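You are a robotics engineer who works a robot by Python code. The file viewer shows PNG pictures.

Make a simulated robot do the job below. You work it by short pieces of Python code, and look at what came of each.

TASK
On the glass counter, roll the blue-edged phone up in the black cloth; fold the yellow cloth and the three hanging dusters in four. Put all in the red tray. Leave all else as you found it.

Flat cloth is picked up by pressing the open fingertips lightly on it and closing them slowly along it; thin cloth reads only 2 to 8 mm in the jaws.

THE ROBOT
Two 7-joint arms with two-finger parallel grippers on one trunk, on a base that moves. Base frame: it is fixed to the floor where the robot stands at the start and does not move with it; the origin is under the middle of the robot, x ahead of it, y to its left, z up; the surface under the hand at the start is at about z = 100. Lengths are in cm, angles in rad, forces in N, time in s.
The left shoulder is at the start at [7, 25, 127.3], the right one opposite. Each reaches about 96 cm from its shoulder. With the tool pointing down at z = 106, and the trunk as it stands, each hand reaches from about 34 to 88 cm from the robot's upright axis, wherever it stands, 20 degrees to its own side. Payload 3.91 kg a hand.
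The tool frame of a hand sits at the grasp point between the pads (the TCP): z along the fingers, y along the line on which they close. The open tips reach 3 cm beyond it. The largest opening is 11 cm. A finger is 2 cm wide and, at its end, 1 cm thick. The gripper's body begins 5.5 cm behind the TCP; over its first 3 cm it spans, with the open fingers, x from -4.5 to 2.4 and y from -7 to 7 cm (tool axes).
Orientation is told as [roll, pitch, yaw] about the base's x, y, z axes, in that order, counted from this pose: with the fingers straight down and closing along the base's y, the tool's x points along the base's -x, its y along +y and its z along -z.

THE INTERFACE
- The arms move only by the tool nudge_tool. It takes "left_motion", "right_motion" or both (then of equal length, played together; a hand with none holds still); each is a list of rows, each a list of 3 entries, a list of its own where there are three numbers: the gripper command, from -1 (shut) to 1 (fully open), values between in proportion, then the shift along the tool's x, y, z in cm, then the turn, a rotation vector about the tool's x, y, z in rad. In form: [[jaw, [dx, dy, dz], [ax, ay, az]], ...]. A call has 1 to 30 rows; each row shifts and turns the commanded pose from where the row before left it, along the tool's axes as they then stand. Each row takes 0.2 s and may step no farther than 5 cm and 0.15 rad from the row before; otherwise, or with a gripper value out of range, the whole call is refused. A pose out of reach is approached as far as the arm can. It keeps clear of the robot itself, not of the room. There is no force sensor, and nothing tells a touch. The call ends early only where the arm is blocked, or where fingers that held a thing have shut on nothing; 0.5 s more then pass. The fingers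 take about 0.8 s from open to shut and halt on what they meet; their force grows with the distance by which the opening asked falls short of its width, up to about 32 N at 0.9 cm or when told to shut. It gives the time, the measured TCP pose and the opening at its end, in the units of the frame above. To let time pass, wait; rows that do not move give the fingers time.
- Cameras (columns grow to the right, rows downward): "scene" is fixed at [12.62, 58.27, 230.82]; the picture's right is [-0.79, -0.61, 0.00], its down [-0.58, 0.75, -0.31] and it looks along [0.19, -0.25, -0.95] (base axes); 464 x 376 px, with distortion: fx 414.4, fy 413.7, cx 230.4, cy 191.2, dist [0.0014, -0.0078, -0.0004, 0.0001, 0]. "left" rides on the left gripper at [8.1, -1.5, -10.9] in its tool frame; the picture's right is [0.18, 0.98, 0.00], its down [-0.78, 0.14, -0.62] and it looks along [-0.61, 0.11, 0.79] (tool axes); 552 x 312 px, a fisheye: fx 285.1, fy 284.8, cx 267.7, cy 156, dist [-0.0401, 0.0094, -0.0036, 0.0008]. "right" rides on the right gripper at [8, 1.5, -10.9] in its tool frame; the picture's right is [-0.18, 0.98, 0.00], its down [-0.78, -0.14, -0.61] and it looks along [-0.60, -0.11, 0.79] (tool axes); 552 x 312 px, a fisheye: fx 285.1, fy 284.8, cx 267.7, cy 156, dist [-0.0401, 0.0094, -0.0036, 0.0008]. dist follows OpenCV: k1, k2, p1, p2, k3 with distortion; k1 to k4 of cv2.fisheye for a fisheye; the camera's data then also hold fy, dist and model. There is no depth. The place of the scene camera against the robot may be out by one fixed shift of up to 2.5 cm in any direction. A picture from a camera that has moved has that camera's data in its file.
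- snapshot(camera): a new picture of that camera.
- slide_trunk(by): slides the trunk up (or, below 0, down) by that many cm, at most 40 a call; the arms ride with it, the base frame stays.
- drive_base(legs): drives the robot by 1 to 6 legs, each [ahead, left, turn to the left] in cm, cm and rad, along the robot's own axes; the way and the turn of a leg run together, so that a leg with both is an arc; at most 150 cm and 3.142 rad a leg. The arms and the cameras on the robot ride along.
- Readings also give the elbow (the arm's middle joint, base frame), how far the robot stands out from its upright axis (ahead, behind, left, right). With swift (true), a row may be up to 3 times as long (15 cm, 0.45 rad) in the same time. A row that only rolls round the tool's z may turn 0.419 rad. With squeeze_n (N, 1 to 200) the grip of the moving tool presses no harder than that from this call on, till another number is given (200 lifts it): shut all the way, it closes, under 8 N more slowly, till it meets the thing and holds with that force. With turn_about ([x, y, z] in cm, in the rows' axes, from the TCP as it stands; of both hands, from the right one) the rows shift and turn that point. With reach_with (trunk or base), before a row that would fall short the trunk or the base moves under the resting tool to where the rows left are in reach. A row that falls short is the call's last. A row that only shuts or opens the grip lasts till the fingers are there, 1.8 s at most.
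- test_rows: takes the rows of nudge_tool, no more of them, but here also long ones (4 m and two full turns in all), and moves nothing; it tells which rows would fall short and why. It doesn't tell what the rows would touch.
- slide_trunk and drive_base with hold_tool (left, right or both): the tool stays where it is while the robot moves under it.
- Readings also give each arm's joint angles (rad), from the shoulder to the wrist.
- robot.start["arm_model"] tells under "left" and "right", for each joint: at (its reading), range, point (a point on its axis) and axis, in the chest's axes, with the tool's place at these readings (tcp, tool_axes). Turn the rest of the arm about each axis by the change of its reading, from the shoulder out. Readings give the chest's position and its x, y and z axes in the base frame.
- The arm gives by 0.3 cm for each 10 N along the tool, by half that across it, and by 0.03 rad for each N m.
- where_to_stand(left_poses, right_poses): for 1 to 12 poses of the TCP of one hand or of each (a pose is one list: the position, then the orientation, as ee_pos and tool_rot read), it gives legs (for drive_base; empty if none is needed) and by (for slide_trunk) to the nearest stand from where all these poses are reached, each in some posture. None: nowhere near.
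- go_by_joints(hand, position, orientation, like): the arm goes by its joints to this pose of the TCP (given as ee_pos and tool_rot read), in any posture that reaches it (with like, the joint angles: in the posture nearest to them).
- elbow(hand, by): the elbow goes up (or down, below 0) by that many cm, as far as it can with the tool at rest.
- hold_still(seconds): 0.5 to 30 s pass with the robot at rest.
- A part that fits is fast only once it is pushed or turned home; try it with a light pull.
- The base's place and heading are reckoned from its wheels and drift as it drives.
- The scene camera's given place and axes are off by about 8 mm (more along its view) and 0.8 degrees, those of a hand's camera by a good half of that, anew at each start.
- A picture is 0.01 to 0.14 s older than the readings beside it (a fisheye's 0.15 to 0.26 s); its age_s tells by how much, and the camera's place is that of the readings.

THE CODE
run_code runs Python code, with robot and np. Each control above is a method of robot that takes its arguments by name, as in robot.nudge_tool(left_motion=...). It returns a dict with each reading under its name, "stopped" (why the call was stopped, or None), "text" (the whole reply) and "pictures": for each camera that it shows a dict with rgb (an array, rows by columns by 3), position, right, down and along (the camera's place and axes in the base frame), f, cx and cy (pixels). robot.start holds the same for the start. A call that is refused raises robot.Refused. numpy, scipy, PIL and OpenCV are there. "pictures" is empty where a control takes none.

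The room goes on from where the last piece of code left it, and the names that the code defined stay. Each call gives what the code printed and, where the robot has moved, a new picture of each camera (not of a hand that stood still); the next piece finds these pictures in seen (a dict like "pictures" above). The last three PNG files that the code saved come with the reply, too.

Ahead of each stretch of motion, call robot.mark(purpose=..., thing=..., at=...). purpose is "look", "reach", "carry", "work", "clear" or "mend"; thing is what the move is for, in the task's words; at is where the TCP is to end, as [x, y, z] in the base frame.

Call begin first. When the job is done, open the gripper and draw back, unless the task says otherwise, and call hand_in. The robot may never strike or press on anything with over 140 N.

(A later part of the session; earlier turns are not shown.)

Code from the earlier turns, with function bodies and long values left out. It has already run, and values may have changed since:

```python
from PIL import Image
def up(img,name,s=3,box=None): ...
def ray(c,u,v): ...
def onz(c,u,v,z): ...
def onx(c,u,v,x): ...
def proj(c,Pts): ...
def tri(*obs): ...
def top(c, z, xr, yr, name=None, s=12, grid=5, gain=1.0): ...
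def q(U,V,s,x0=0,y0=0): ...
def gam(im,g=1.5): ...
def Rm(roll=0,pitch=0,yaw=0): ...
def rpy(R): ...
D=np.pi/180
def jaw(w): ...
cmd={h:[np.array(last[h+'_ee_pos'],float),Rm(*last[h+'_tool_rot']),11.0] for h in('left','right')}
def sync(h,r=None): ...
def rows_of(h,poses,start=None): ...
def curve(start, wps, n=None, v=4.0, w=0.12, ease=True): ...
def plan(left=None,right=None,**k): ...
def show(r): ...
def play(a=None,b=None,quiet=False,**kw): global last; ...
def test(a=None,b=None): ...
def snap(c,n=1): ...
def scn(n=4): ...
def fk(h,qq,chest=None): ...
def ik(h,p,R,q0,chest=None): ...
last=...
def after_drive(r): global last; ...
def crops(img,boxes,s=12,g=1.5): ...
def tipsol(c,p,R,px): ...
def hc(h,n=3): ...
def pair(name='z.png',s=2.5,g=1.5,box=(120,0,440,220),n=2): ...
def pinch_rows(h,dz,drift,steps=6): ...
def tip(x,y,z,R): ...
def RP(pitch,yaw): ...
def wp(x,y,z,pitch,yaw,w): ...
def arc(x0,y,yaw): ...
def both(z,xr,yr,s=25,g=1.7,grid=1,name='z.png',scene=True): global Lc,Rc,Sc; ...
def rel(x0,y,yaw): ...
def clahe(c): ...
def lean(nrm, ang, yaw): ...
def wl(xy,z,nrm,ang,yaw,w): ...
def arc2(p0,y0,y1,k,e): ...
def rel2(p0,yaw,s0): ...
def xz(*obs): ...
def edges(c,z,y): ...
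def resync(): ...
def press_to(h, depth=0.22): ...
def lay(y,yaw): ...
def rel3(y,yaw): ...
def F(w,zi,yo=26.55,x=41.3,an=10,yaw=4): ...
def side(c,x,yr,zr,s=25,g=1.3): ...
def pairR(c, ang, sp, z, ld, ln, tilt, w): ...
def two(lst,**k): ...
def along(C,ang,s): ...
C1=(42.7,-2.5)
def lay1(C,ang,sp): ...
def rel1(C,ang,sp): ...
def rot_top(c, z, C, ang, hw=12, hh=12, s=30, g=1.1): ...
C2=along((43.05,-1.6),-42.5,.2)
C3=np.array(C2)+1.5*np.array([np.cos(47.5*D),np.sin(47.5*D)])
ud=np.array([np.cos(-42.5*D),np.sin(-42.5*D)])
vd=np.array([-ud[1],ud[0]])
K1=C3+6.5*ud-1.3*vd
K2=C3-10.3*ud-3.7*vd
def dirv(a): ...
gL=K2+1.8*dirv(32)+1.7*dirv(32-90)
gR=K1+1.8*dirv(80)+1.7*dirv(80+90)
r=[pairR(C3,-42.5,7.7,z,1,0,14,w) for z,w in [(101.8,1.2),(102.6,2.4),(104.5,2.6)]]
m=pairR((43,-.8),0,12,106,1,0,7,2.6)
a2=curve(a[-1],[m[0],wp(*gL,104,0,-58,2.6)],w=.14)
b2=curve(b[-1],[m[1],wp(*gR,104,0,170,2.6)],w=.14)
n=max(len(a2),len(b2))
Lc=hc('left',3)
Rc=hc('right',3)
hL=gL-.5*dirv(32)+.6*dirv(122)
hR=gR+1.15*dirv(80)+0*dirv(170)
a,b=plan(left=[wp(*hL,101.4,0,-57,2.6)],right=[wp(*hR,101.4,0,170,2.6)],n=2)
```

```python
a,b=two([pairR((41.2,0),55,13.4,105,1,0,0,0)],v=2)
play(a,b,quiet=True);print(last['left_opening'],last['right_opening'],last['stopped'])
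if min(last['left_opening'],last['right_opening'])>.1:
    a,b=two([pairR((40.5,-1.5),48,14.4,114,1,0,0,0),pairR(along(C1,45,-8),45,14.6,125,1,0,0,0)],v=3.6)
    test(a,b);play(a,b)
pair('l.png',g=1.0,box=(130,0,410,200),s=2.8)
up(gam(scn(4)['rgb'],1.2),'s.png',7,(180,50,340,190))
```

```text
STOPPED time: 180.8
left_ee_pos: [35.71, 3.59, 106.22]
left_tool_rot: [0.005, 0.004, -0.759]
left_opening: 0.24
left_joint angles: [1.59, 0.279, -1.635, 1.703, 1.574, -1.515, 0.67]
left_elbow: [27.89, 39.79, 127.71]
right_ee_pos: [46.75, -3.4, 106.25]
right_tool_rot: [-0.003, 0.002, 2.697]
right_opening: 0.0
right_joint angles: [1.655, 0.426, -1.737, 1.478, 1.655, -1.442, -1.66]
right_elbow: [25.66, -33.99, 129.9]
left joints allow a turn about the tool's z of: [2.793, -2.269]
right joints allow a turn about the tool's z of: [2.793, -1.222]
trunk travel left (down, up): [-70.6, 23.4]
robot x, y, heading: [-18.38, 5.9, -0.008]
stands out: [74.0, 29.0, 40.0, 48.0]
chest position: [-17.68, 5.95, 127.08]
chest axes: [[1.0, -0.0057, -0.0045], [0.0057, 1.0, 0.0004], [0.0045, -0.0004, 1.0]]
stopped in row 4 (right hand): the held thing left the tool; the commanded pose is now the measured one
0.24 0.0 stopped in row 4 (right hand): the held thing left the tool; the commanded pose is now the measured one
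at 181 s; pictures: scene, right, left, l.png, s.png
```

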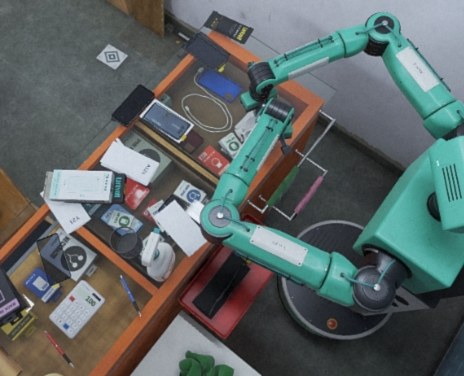

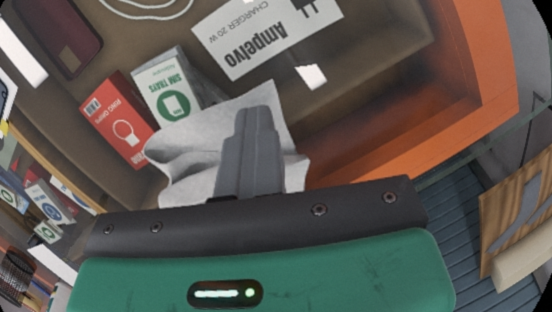

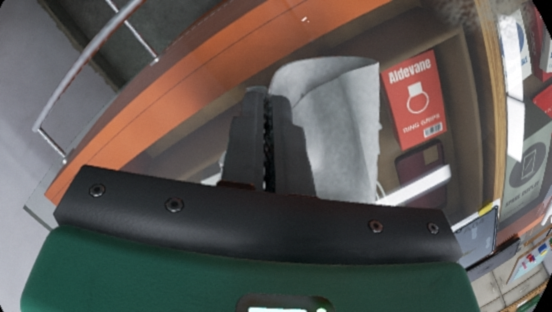

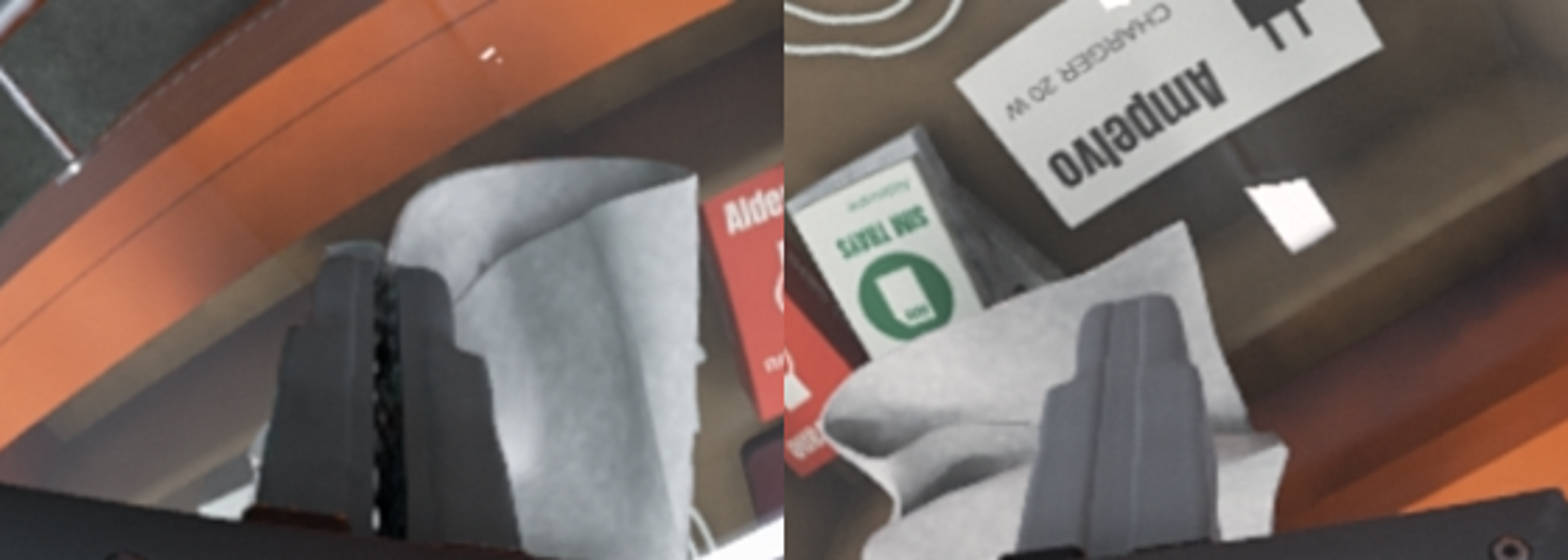

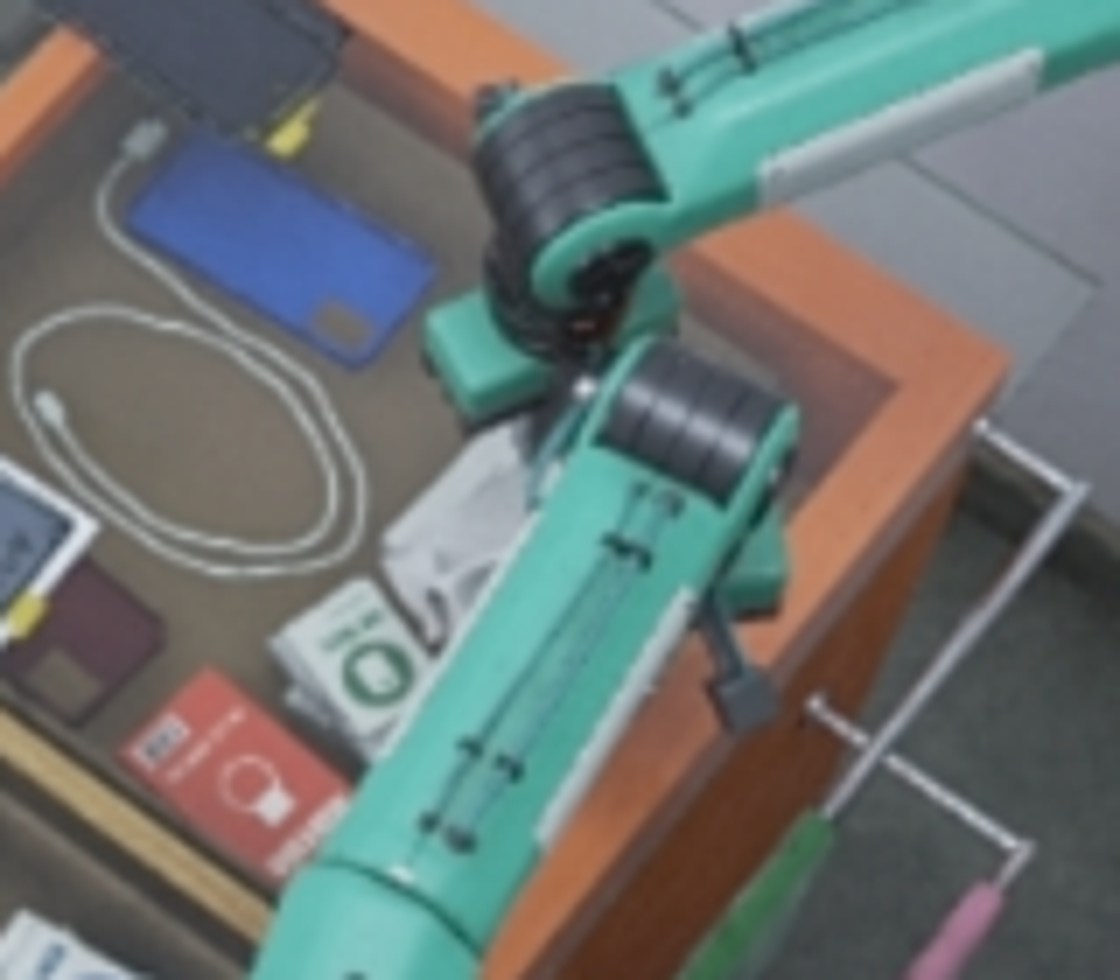

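```python
sync('left');sync('right');cmd['left'][2]=0;cmd['right'][2]=0
b=curve(cmd['right'],[wp(*hR,102.8,0,170,3.8)],n=3);b.append(b[-1])
play(None,b)
Rc=hc('right',3)
Image.fromarray(rot_top(Rc,100.6,hR,80,7,8,50)).save('z.png')
```

```text
left cmd [ 35.71   3.59 106.22] meas [35.71, 3.59, 106.19] [  0.3   0.2 -43.7] open 0.24 elb [27.89, 39.79, 127.71] q [ 1.59  0.28 -1.64  1.7   1.57 -1.52  0.67]
right cmd [ 46.96  -2.78 105.8 ] meas [46.93, -2.81, 105.79] [-1.000e-01 -1.000e-01  1.702e+02] open 3.81 elb [25.92, -33.51, 129.3] q [ 1.64  0.41 -1.72  1.46  1.64 -1.45 -1.93]
t 181.8 stopped None base [-18.38, 5.9, -0.008] chest z 127.08 out [76.0, 29.0, 40.0, 47.0]
at 182 s; pictures: scene, right, z.png
```

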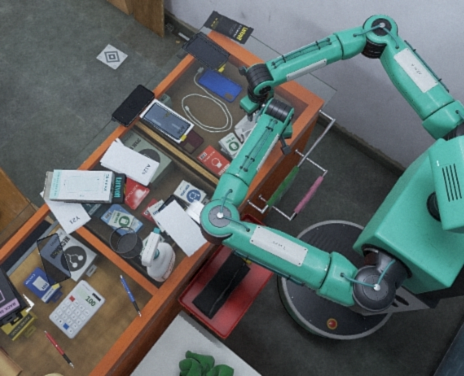

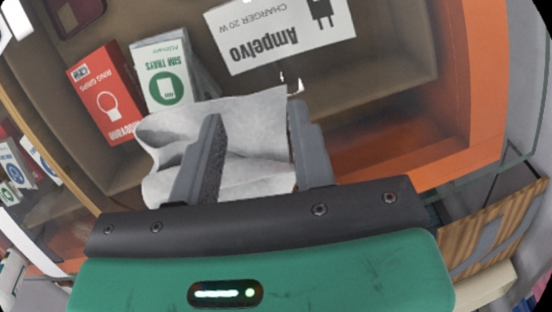

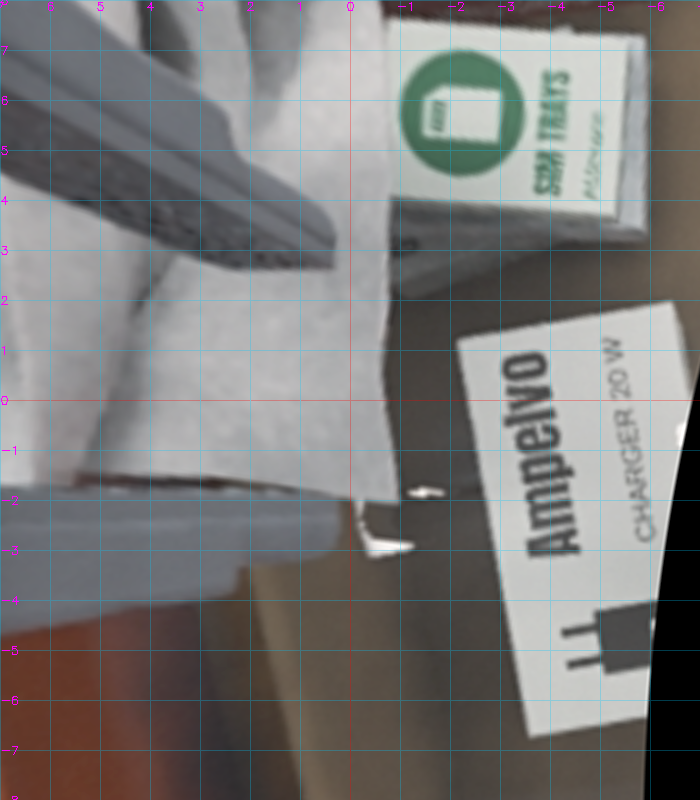

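```python
hR2=hR+.65*dirv(80)+.7*dirv(170)
b=curve(cmd['right'],[wp(*hR2,101.3,0,167,3.6)],n=2)+[wp(*hR2,z,0,167,3.6) for z in (100.8,100.35)]
play(None,b,quiet=True)
play(None,pinch_rows('right',press_to('right',.24),[0,0,0],6),quiet=True);print(last['right_opening'],last['time'])
p,R,_=cmd['right']
play(None,curve(cmd['right'],[(p+[0,0,2.9],R,0)],n=3))
pair('l.png',g=1.0,box=(130,0,410,200),s=2.8)
```

```text
0.27 194.8
left cmd [ 35.71   3.59 106.22] meas [35.72, 3.59, 106.18] [  0.3   0.2 -43.6] open 0.24 elb [27.9, 39.8, 127.69] q [ 1.59  0.28 -1.64  1.7   1.57 -1.51  0.67]
right cmd [ 46.39  -2.02 106.26] meas [46.37, -2.03, 106.31] [-3.000e-01 -1.000e-01  1.668e+02] open 0.27 elb [25.99, -33.21, 129.51] q [ 1.64  0.4  -1.71  1.48  1.64 -1.46 -1.85]
t 196.0 stopped None base [-18.38, 5.9, -0.008] chest z 127.12 out [75.0, 29.0, 40.0, 47.0]
at 196 s; pictures: scene, right, l.png
```

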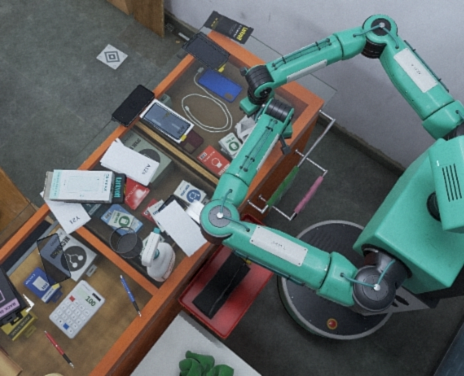

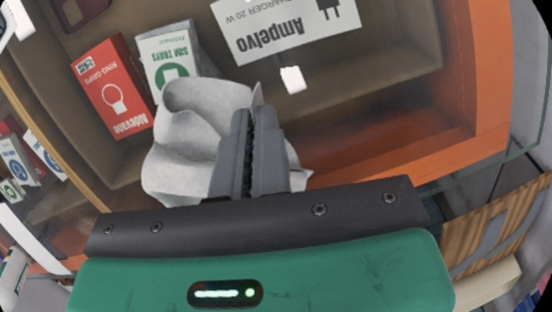

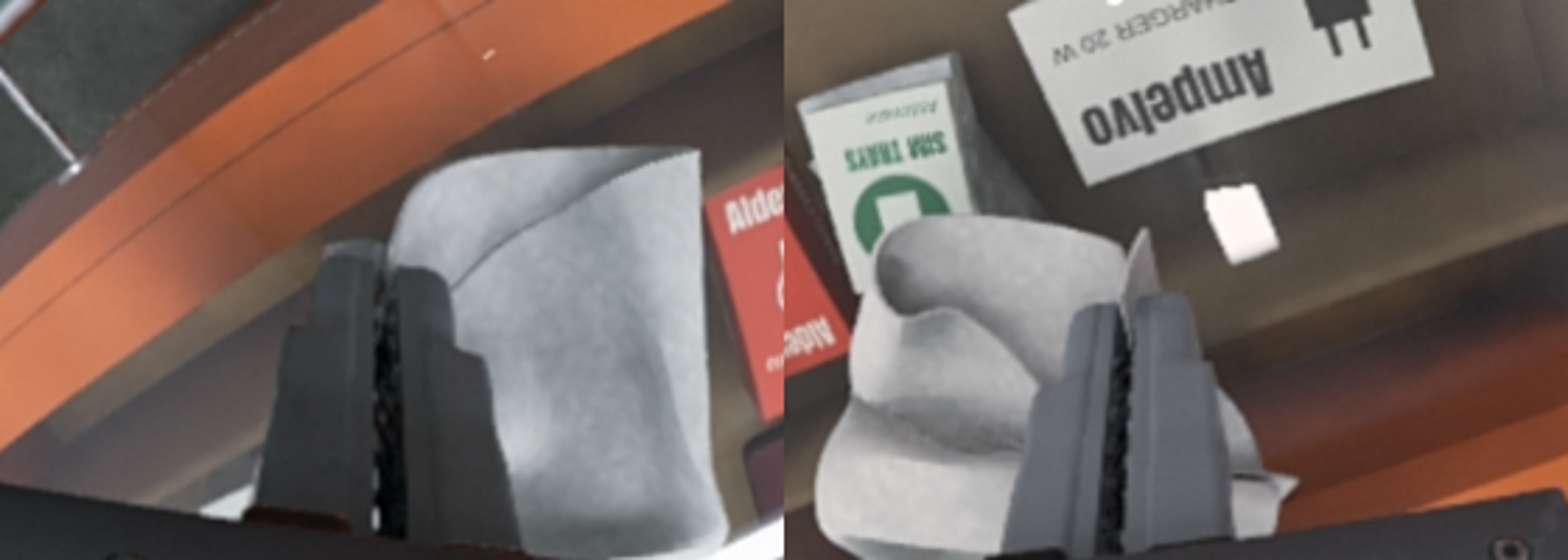

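```python
a,b=two([pairR((41,0),54,13.4,107,1,0,0,0),pairR((40.3,-2),48,14.4,115,1,0,0,0),pairR(along(C1,45,-8),45,14.6,124.5,1,0,0,0)],v=3.4)
test(a,b);play(a,b)
pair('l.png',g=1.0,box=(130,0,410,200),s=2.8)
up(gam(scn(4)['rgb'],1.2),'s.png',7,(180,50,340,190))
```

```text
every row is in reach
left cmd [ 31.88  -2.99 127.5 ] meas [31.95, -3.06, 127.5] [  0.    0.2 -44.9] open 0.24 elb [26.99, 33.1, 139.19] q [ 1.87  0.11 -1.41  1.55  1.87 -1.76  0.72]
right cmd [ 42.21 -13.32 127.5 ] meas [42.23, -13.33, 127.51] [ 1.000e-01 -3.000e-01  1.352e+02] open 0.27 elb [19.2, -41.81, 139.5] q [ 1.96  0.65 -1.61  1.59  1.88 -1.75 -1.4 ]
t 198.7 stopped None base [-18.38, 5.9, -0.008] chest z 127.14 out [68.0, 29.0, 34.0, 55.0]
at 203 s; pictures: scene, right, left, l.png, s.png
```

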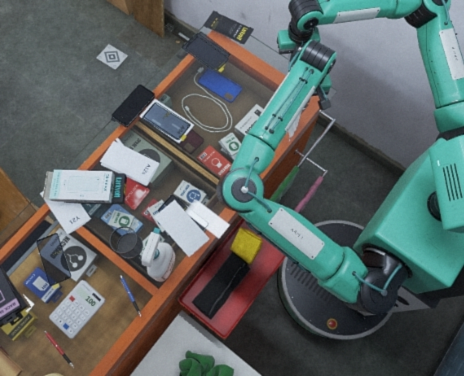

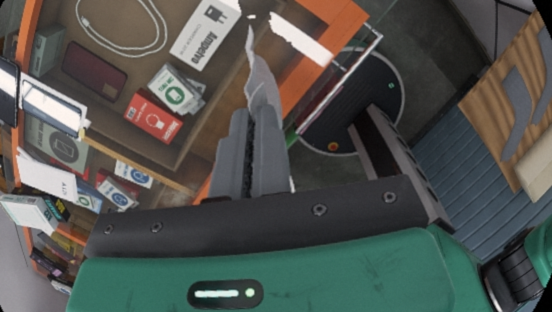

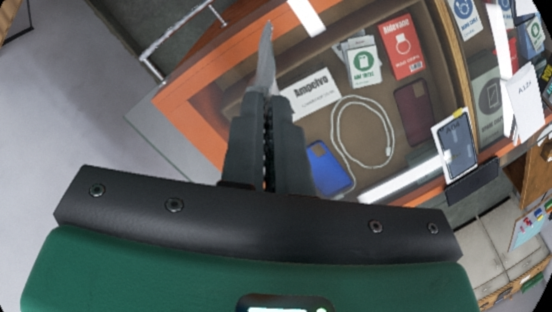

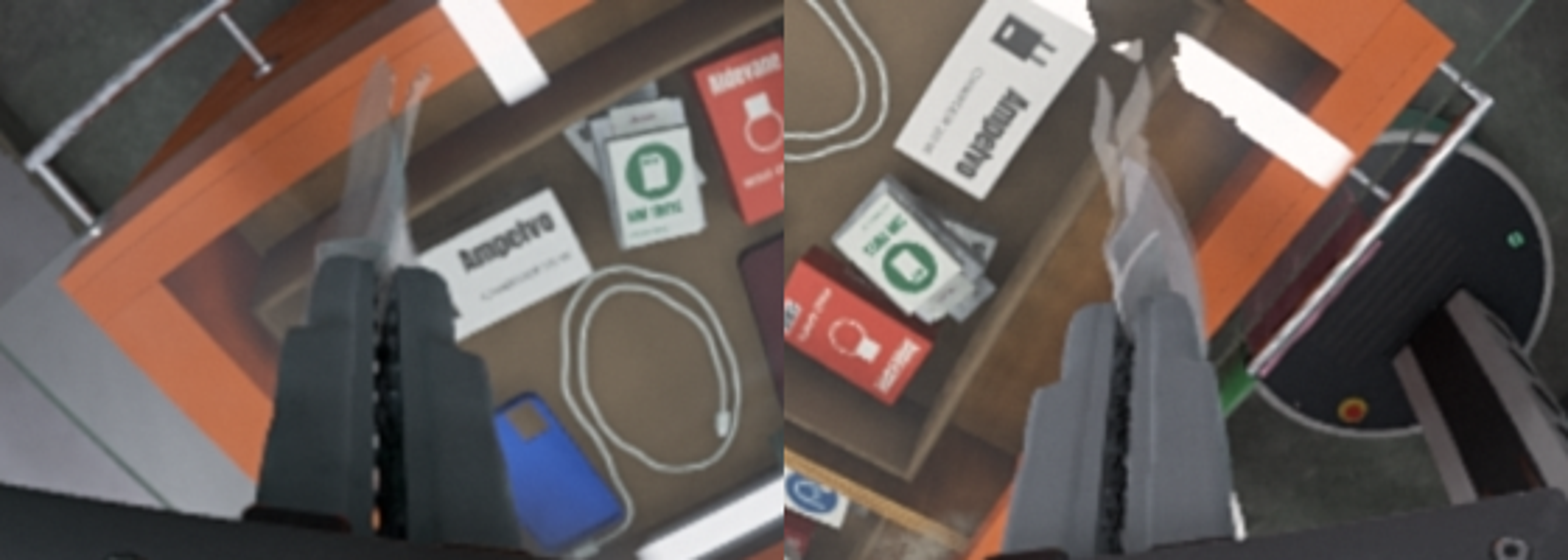

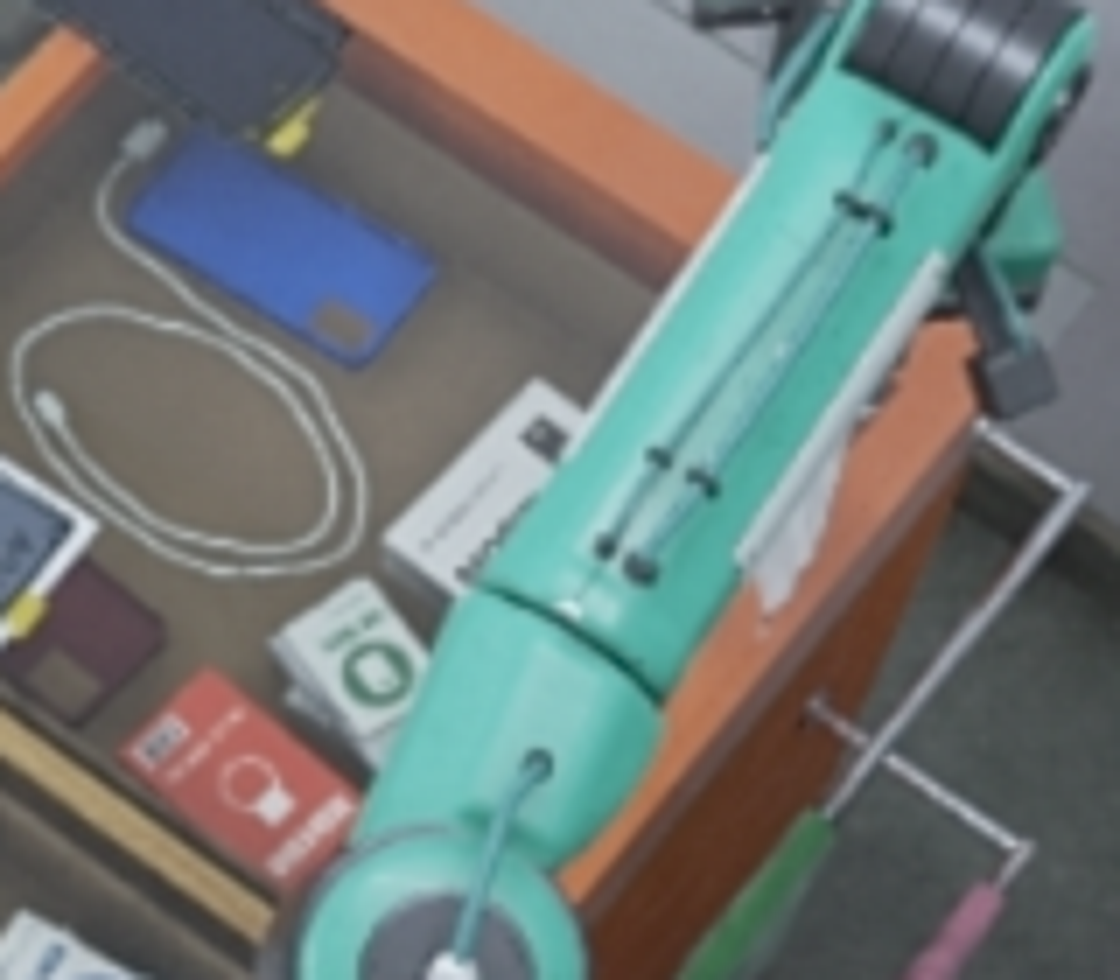

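```python
robot.mark(purpose='work',thing='white duster',at=[46.5,-9,104.5])
def pb(s,z,dz,ds,w=0):
    l,r=pairR(along(C1,45,s),45,14.6,z,1,0,0,w); d=np.r_[dirv(45),0]
    return (l[0]+[0,0,dz/2]-d*ds/2,l[1],w),(r[0]-[0,0,dz/2]+d*ds/2,r[1],w)
a,b=two([pb(-6,122,1.1,0),pb(0,115.7,1.1,0),pb(6.3,109.7,1.1,0),pb(5.5,108.2,1,.3),pb(2.3,106.2,.6,.8)],v=2.6)
test(a,b);play(a,b)
Lc=hc('left',3);Rc=hc('right',3)
Image.fromarray(np.hstack([rot_top(c,100.55,C1,45,12,11,31) for c in (Lc,Rc)])).save('z.png')
```

```text
every row is in reach
left cmd [ 38.88   4.01 109.5 ] meas [38.89, 3.97, 109.51] [ -0.1   0.1 -44.8] open 0.24 elb [27.98, 39.6, 128.7] q [ 1.61  0.27 -1.58  1.61  1.61 -1.57  0.56]
right cmd [ 49.77  -5.75 108.9 ] meas [49.74, -5.75, 108.91] [-1.00e-01  1.00e-01  1.35e+02] open 0.27 elb [25.5, -34.1, 131.08] q [ 1.69  0.43 -1.73  1.38  1.69 -1.48 -1.42]
t 206.8 stopped None base [-18.38, 5.9, -0.008] chest z 127.07 out [75.0, 29.0, 40.0, 48.0]
at 207 s; pictures: scene, right, left, z.png
```

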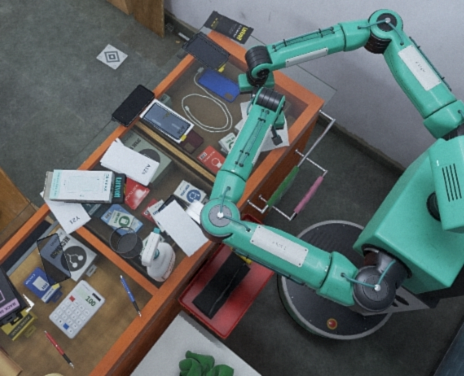

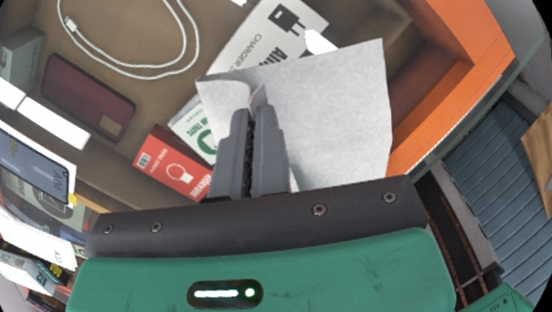

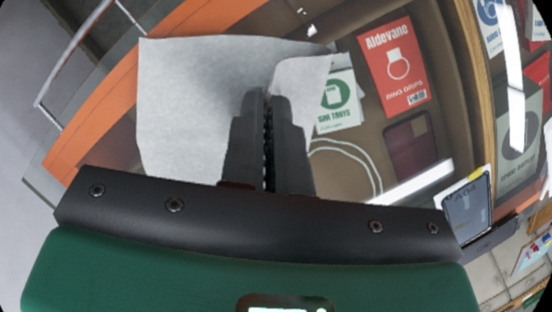

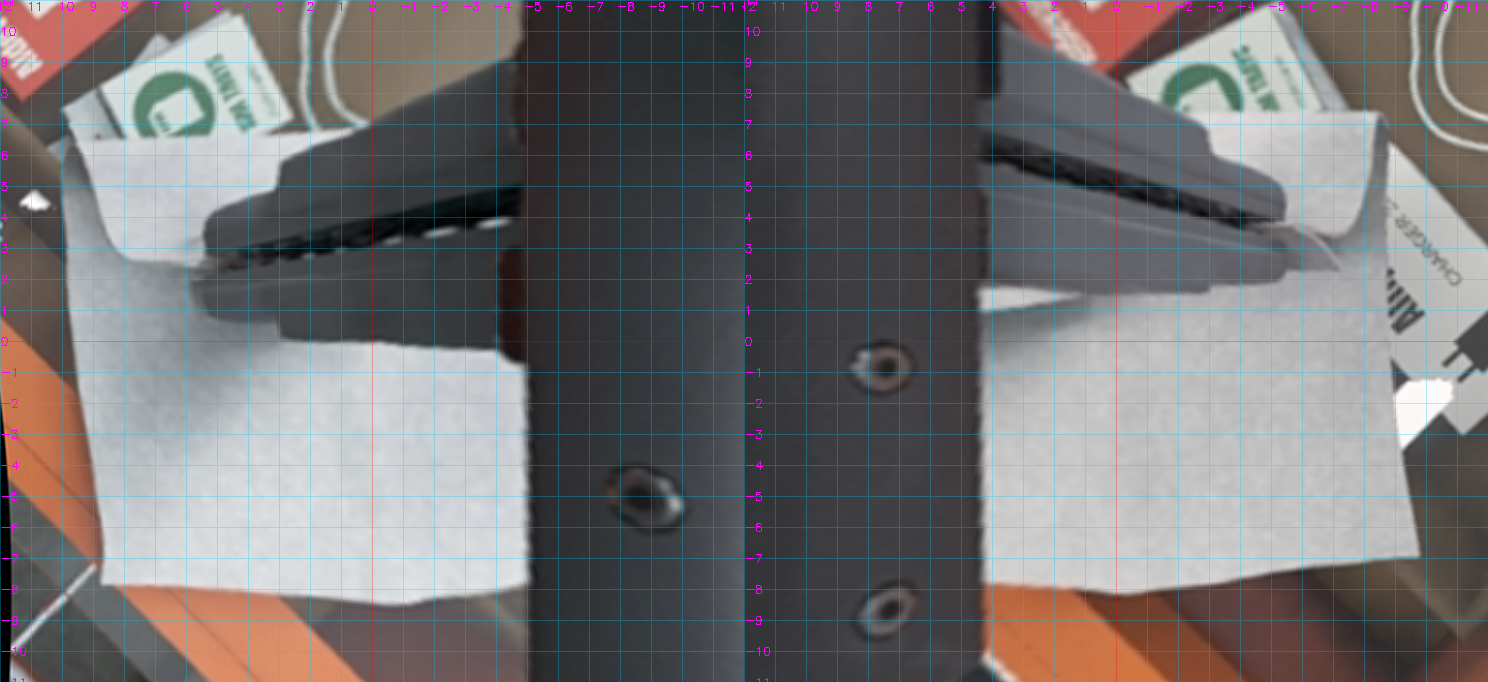

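```python
resync()
d45=dirv(45);e45=dirv(135)
def sv(s,v): return np.array(C1)+s*d45+v*e45
a,b=plan(left=[wp(*sv(-2.3,7),104,0,-44,0),wp(*sv(-4.6,6.85),101.9,0,-43,0),wp(*sv(-4.7,6.85),100.62,0,-43,0)],right=[wp(*sv(-.7,-7.6),103.8,0,136,0),wp(*sv(-2.75,-7.75),101.9,0,138,0),wp(*sv(-2.85,-7.75),100.62,0,138,0)],v=2)
play(a,b)
pair('l.png',g=1.0,box=(130,0,410,200),s=2.8)
n=5
a=[wp(*sv(-4.7-1.4*i/n,6.85),100.62,0,-43,.3+2.8*i/n) for i in range(1,n+1)];b=[wp(*sv(-2.85-1.9*i/n,-7.75),100.62,0,138,.3+3.8*i/n) for i in range(1,n+1)]
a+=[wp(*sv(-6.2,6.85),z,0,-43,3.3) for z in (101.5,103.5)];b+=[wp(*sv(-4.85,-7.75),z,0,138,4.3) for z in (101.5,103.5)]
play(a,b)
Lc=hc('left',3);Rc=hc('right',3)
Image.fromarray(np.hstack([rot_top(c,100.7,C1,45,12,11,31) for c in (Lc,Rc)])).save('z.png')
```

```text
left cmd [ 34.53  -0.98 103.62] meas [34.5, -1.1, 104.14] [  0.   -0.4 -43.2] open 0.24 elb [28.67, 35.62, 126.19] q [ 1.55  0.17 -1.64  1.65  1.54 -1.49  0.73]
right cmd [ 46.16 -10.   103.62] meas [46.1, -10.06, 103.7] [  0.    0.  137.9] open 0.27 elb [23.29, -38.9, 128.91] q [ 1.63  0.56 -1.77  1.55  1.62 -1.4  -1.44]
t 208.5 stopped None base [-18.38, 5.9, -0.008] chest z 127.18 out [72.0, 29.0, 36.0, 53.0]
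left cmd [ 33.47  -2.04 106.5 ] meas [33.47, -2.16, 106.47] [  0.   -0.1 -43.2] open 3.38 elb [28.79, 34.8, 127.3] q [ 1.57  0.15 -1.61  1.66  1.57 -1.53  0.76]
right cmd [ 44.75 -11.41 106.5 ] meas [44.73, -11.47, 106.48] [-1.00e-01  2.00e-01  1.38e+02] open 4.4 elb [22.09, -40.9, 130.12] q [ 1.67  0.62 -1.74  1.62  1.64 -1.45 -1.42]
t 210.5 stopped None base [-18.38, 5.9, -0.008] chest z 127.14 out [70.0, 29.0, 35.0, 54.0]
at 211 s; pictures: scene, right, left, l.png, z.png
```

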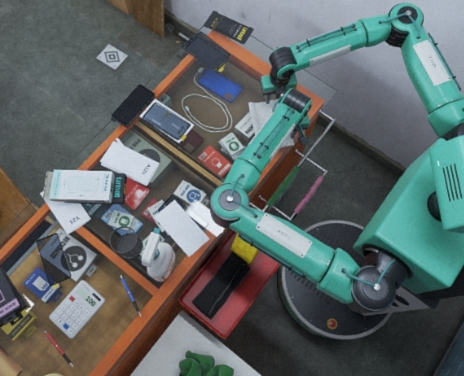

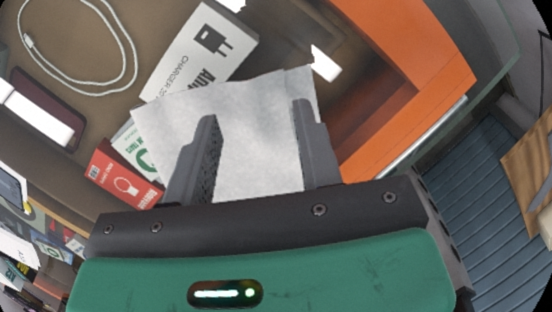

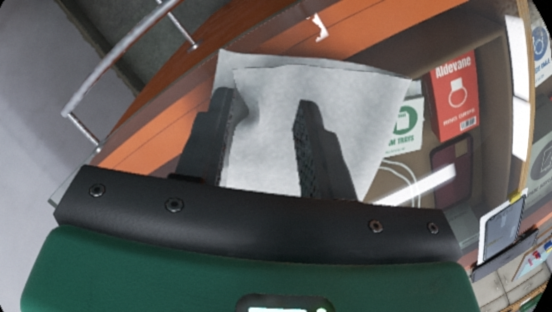

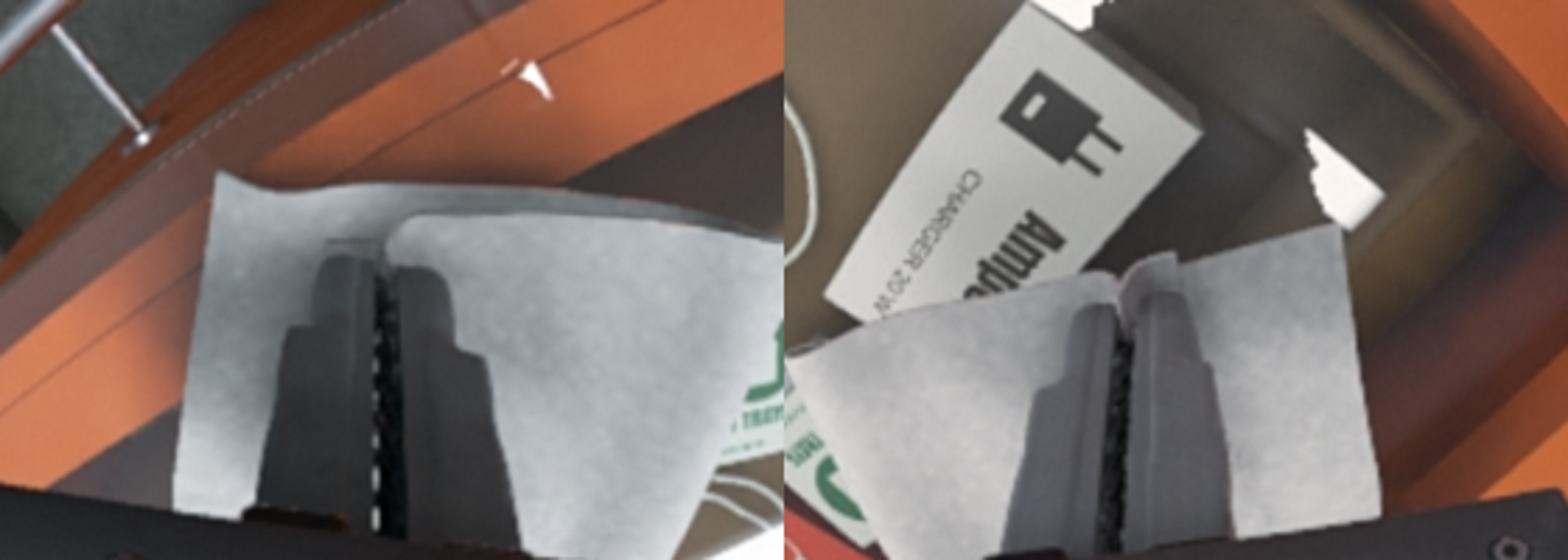

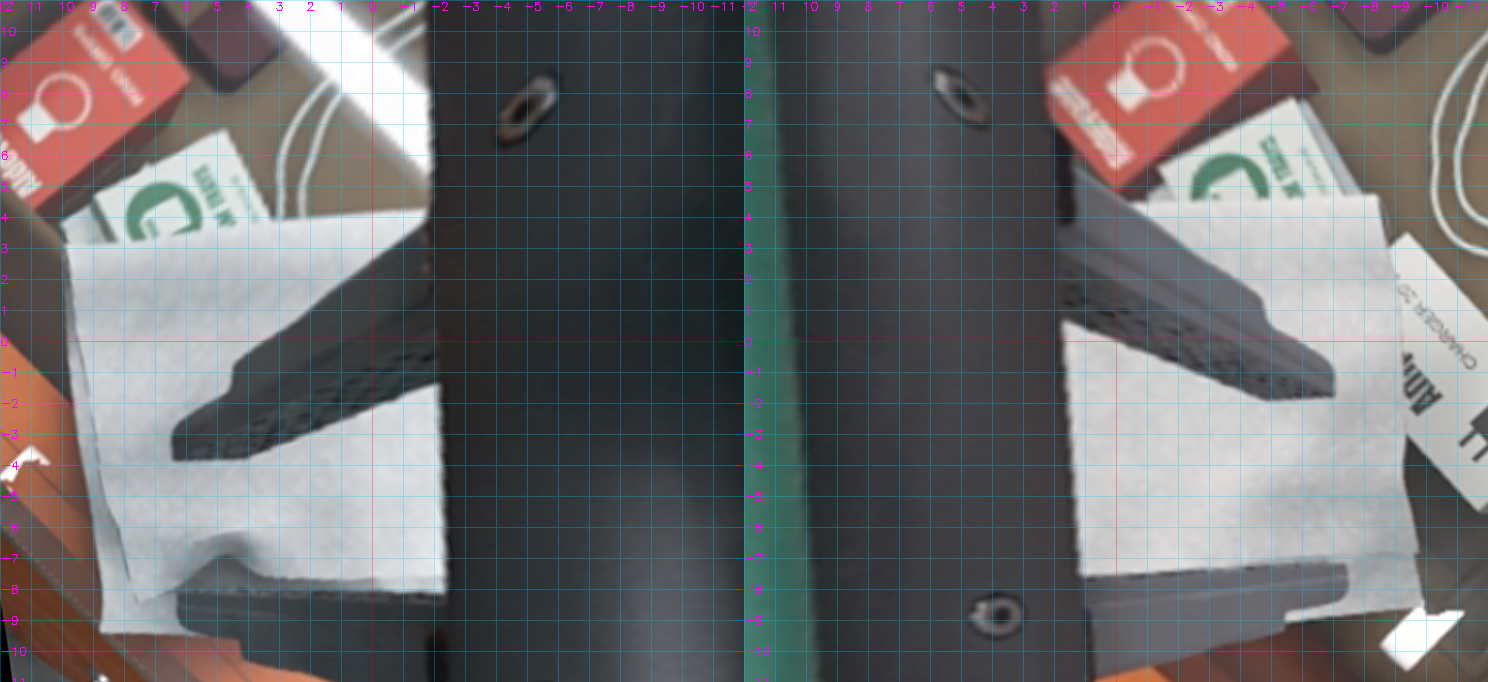

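```python
resync()
C2=sv(-1.6,.1)
robot.mark(purpose='reach',thing='white duster',at=[38.6,-6.9,103.7])
a,b=two([pairR(sv(-4.3,-.3),28,13,105,1,0,3,4.4),pairR(sv(-2.6,0),-8,10.8,104.8,1,0,9,5.5),pairR(C2,-41,7.9,103,1,0,12,6.5)],w=.14)
test(a,b);play(a,b)
Lc=hc('left',3);Rc=hc('right',3)
Image.fromarray(np.hstack([rot_top(c,100.7,C2,-41,10,12,36) for c in (Lc,Rc)])).save('z.png')
```

```text
every row is in reach
left cmd [ 44.5   -0.11 105.93] meas [44.49, -0.03, 105.99] [   0.3  -11.9 -131.2] open 6.37 elb [28.59, 35.6, 124.41] q [ 1.5   0.17 -1.52  1.29  1.68 -1.5  -1.17]
right cmd [ 38.5   -7.01 105.93] meas [38.48, -6.97, 105.98] [  0.  -12.   49.1] open 6.48 elb [20.3, -43.31, 130.28] q [ 1.68  0.7  -1.77  1.92  1.53 -1.22  0.36]
t 214.2 stopped None base [-18.38, 5.9, -0.008] chest z 127.15 out [71.0, 29.0, 37.0, 57.0]
at 214 s; pictures: scene, right, left, z.png
```

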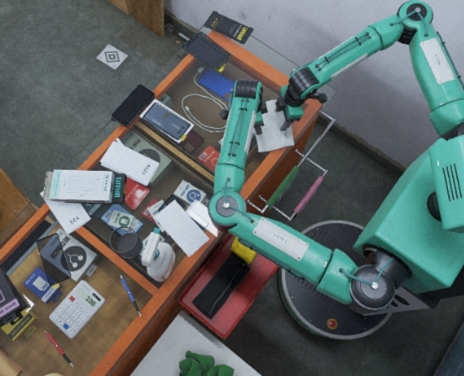

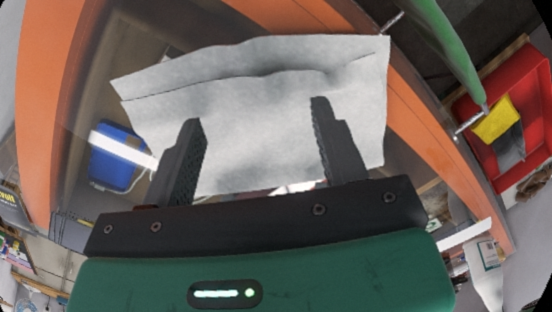

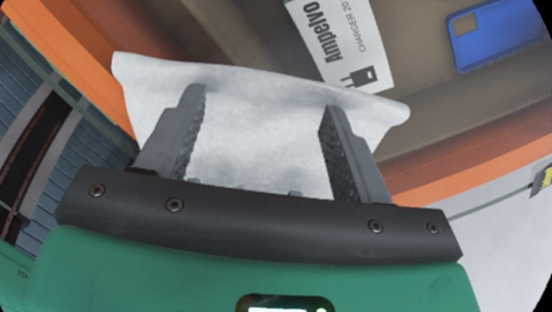

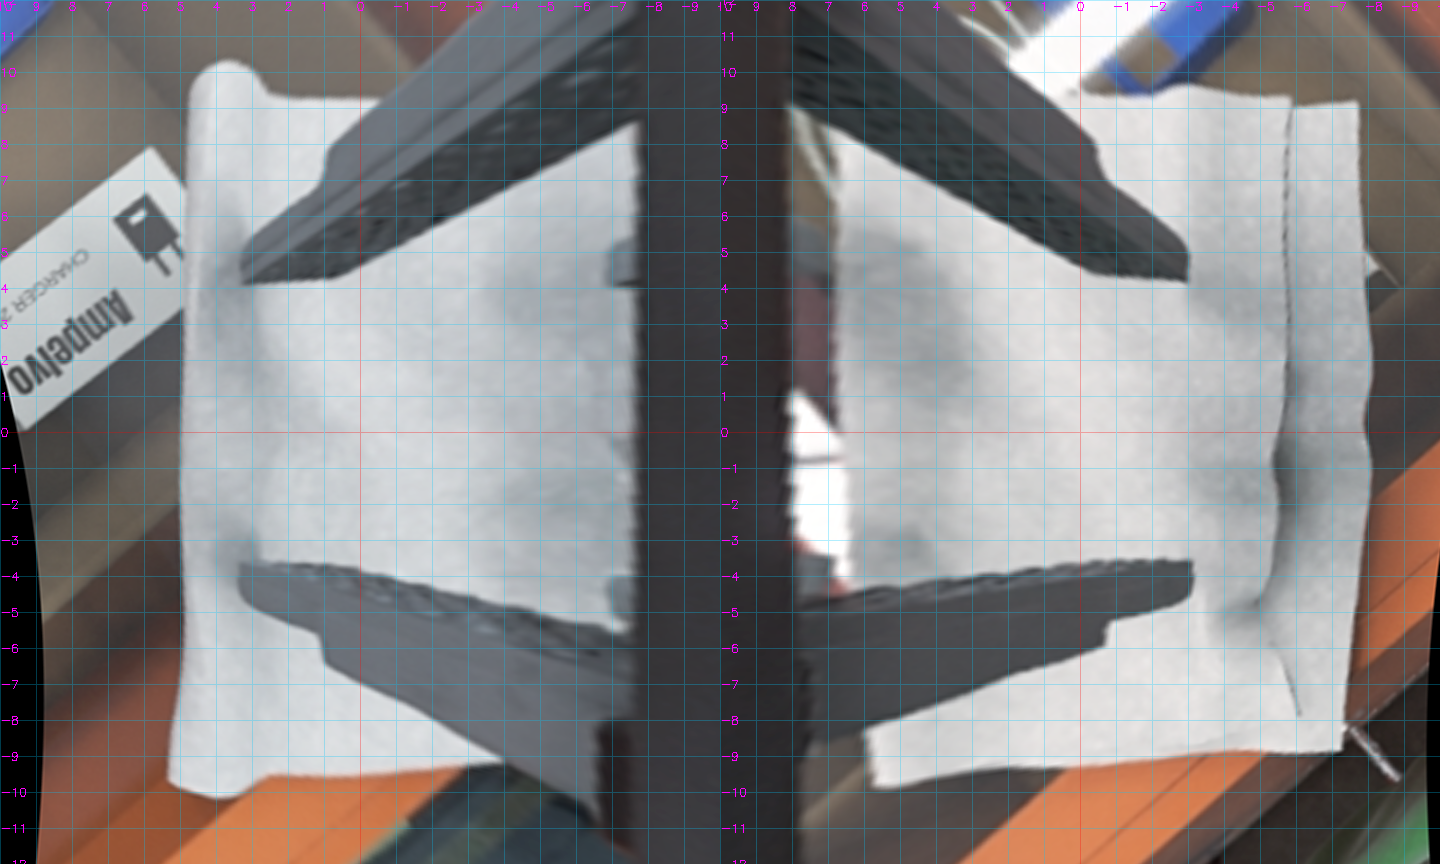

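```python
resync()
C2b=C2-.3*dirv(-41)-.55*dirv(49)
a,b=two([pairR(C2b,-41,7.3,101.5,1,0,12,6.5)],n=2)
for z in (100.95,100.6):
    l,r=pairR(C2b,-41,7.3,z,1,0,12,6.5);a.append(l);b.append(r)
play(a,b)
robot.mark(purpose='work',thing='white duster',at=[38,-6.8,103.5])
play(pinch_rows('left',press_to('left',.27),[0,0,.12],12),pinch_rows('right',press_to('right',.27),[0,0,.12],12))
pair('l.png',g=1.0,box=(130,0,410,200),s=2.8)
```

```text
left cmd [ 43.71  -0.55 103.53] meas [43.71, -0.54, 103.7] [   0.3  -11.9 -131.2] open 6.37 elb [28.5, 35.39, 122.88] q [ 1.47  0.17 -1.53  1.3   1.66 -1.48 -1.16]
right cmd [ 38.11  -7.   103.53] meas [38.07, -7.03, 103.72] [ -0.1 -12.1  49.1] open 6.48 elb [20.4, -43.22, 129.6] q [ 1.67  0.69 -1.81  1.92  1.5  -1.18  0.38]
t 215.5 stopped None base [-18.38, 5.9, -0.008] chest z 126.74 out [70.0, 29.0, 36.0, 57.0]
left cmd [ 43.71  -0.55 103.55] meas [43.78, -0.52, 103.75] [ 1.000e-01 -1.200e+01 -1.312e+02] open 0.7 elb [28.5, 35.3, 122.9] q [ 1.47  0.16 -1.53  1.3   1.66 -1.48 -1.16]
right cmd [ 38.11  -7.   103.57] meas [38.12, -7.05, 103.72] [  0.2 -12.   48.9] open 0.89 elb [20.39, -43.3, 129.5] q [ 1.67  0.69 -1.81  1.92  1.51 -1.18  0.38]
t 228.7 stopped None base [-18.38, 5.9, -0.008] chest z 126.73 out [70.0, 29.0, 36.0, 57.0]
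at 229 s; pictures: scene, right, left, l.png
```

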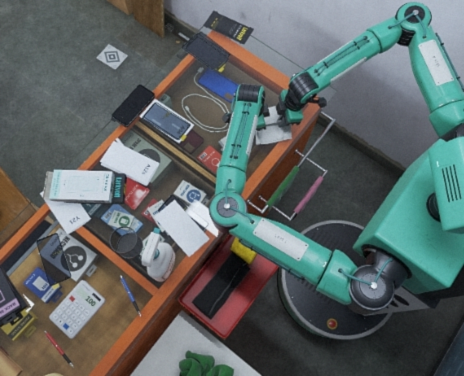

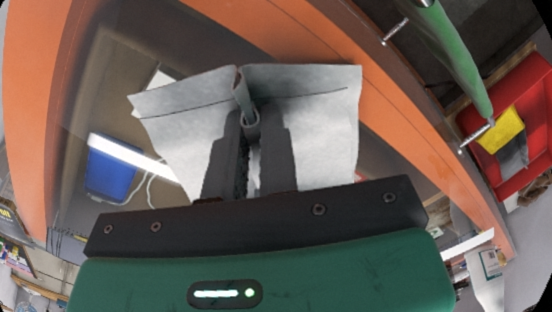

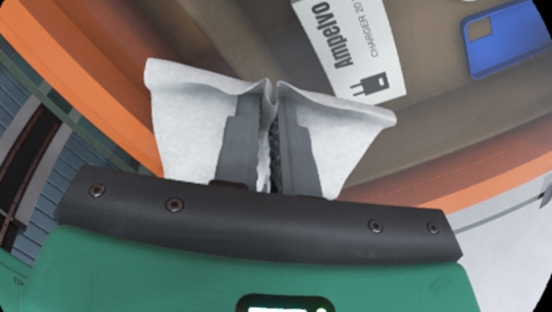

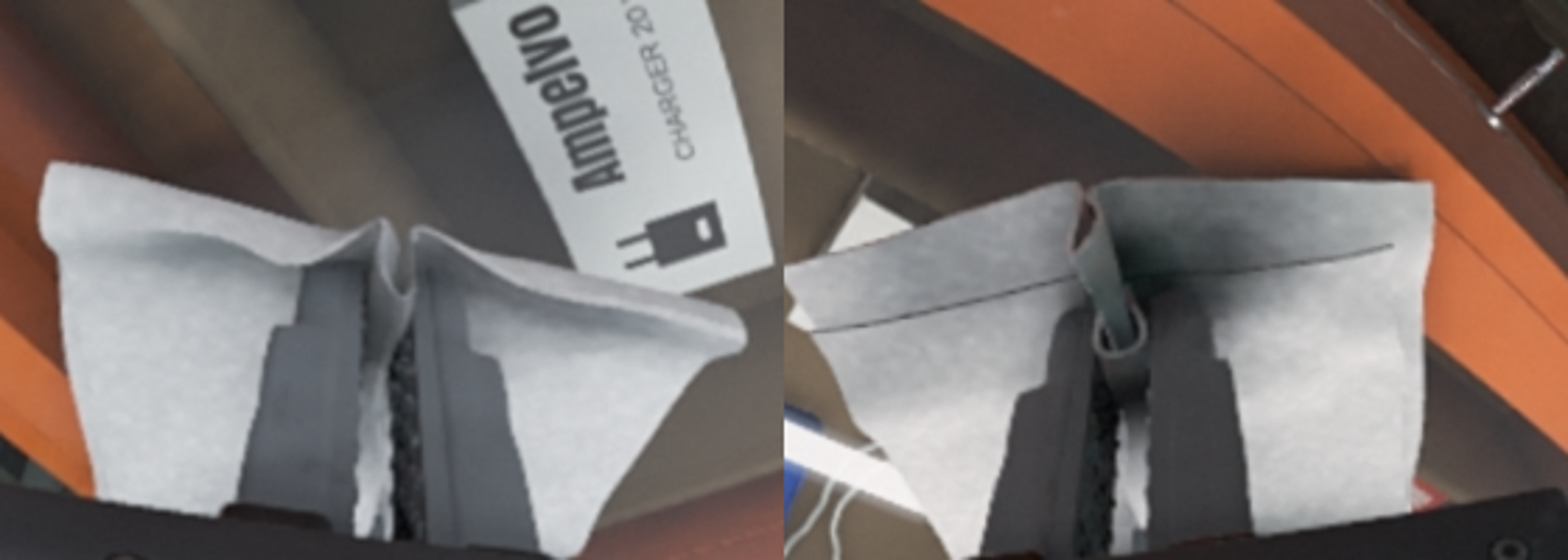

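```python
c=scn(3)
up(gam(c['rgb'],1.2),'s.png',2.5)
pair('z.png')
```

```text
at 229 s; pictures: s.png, z.png
```

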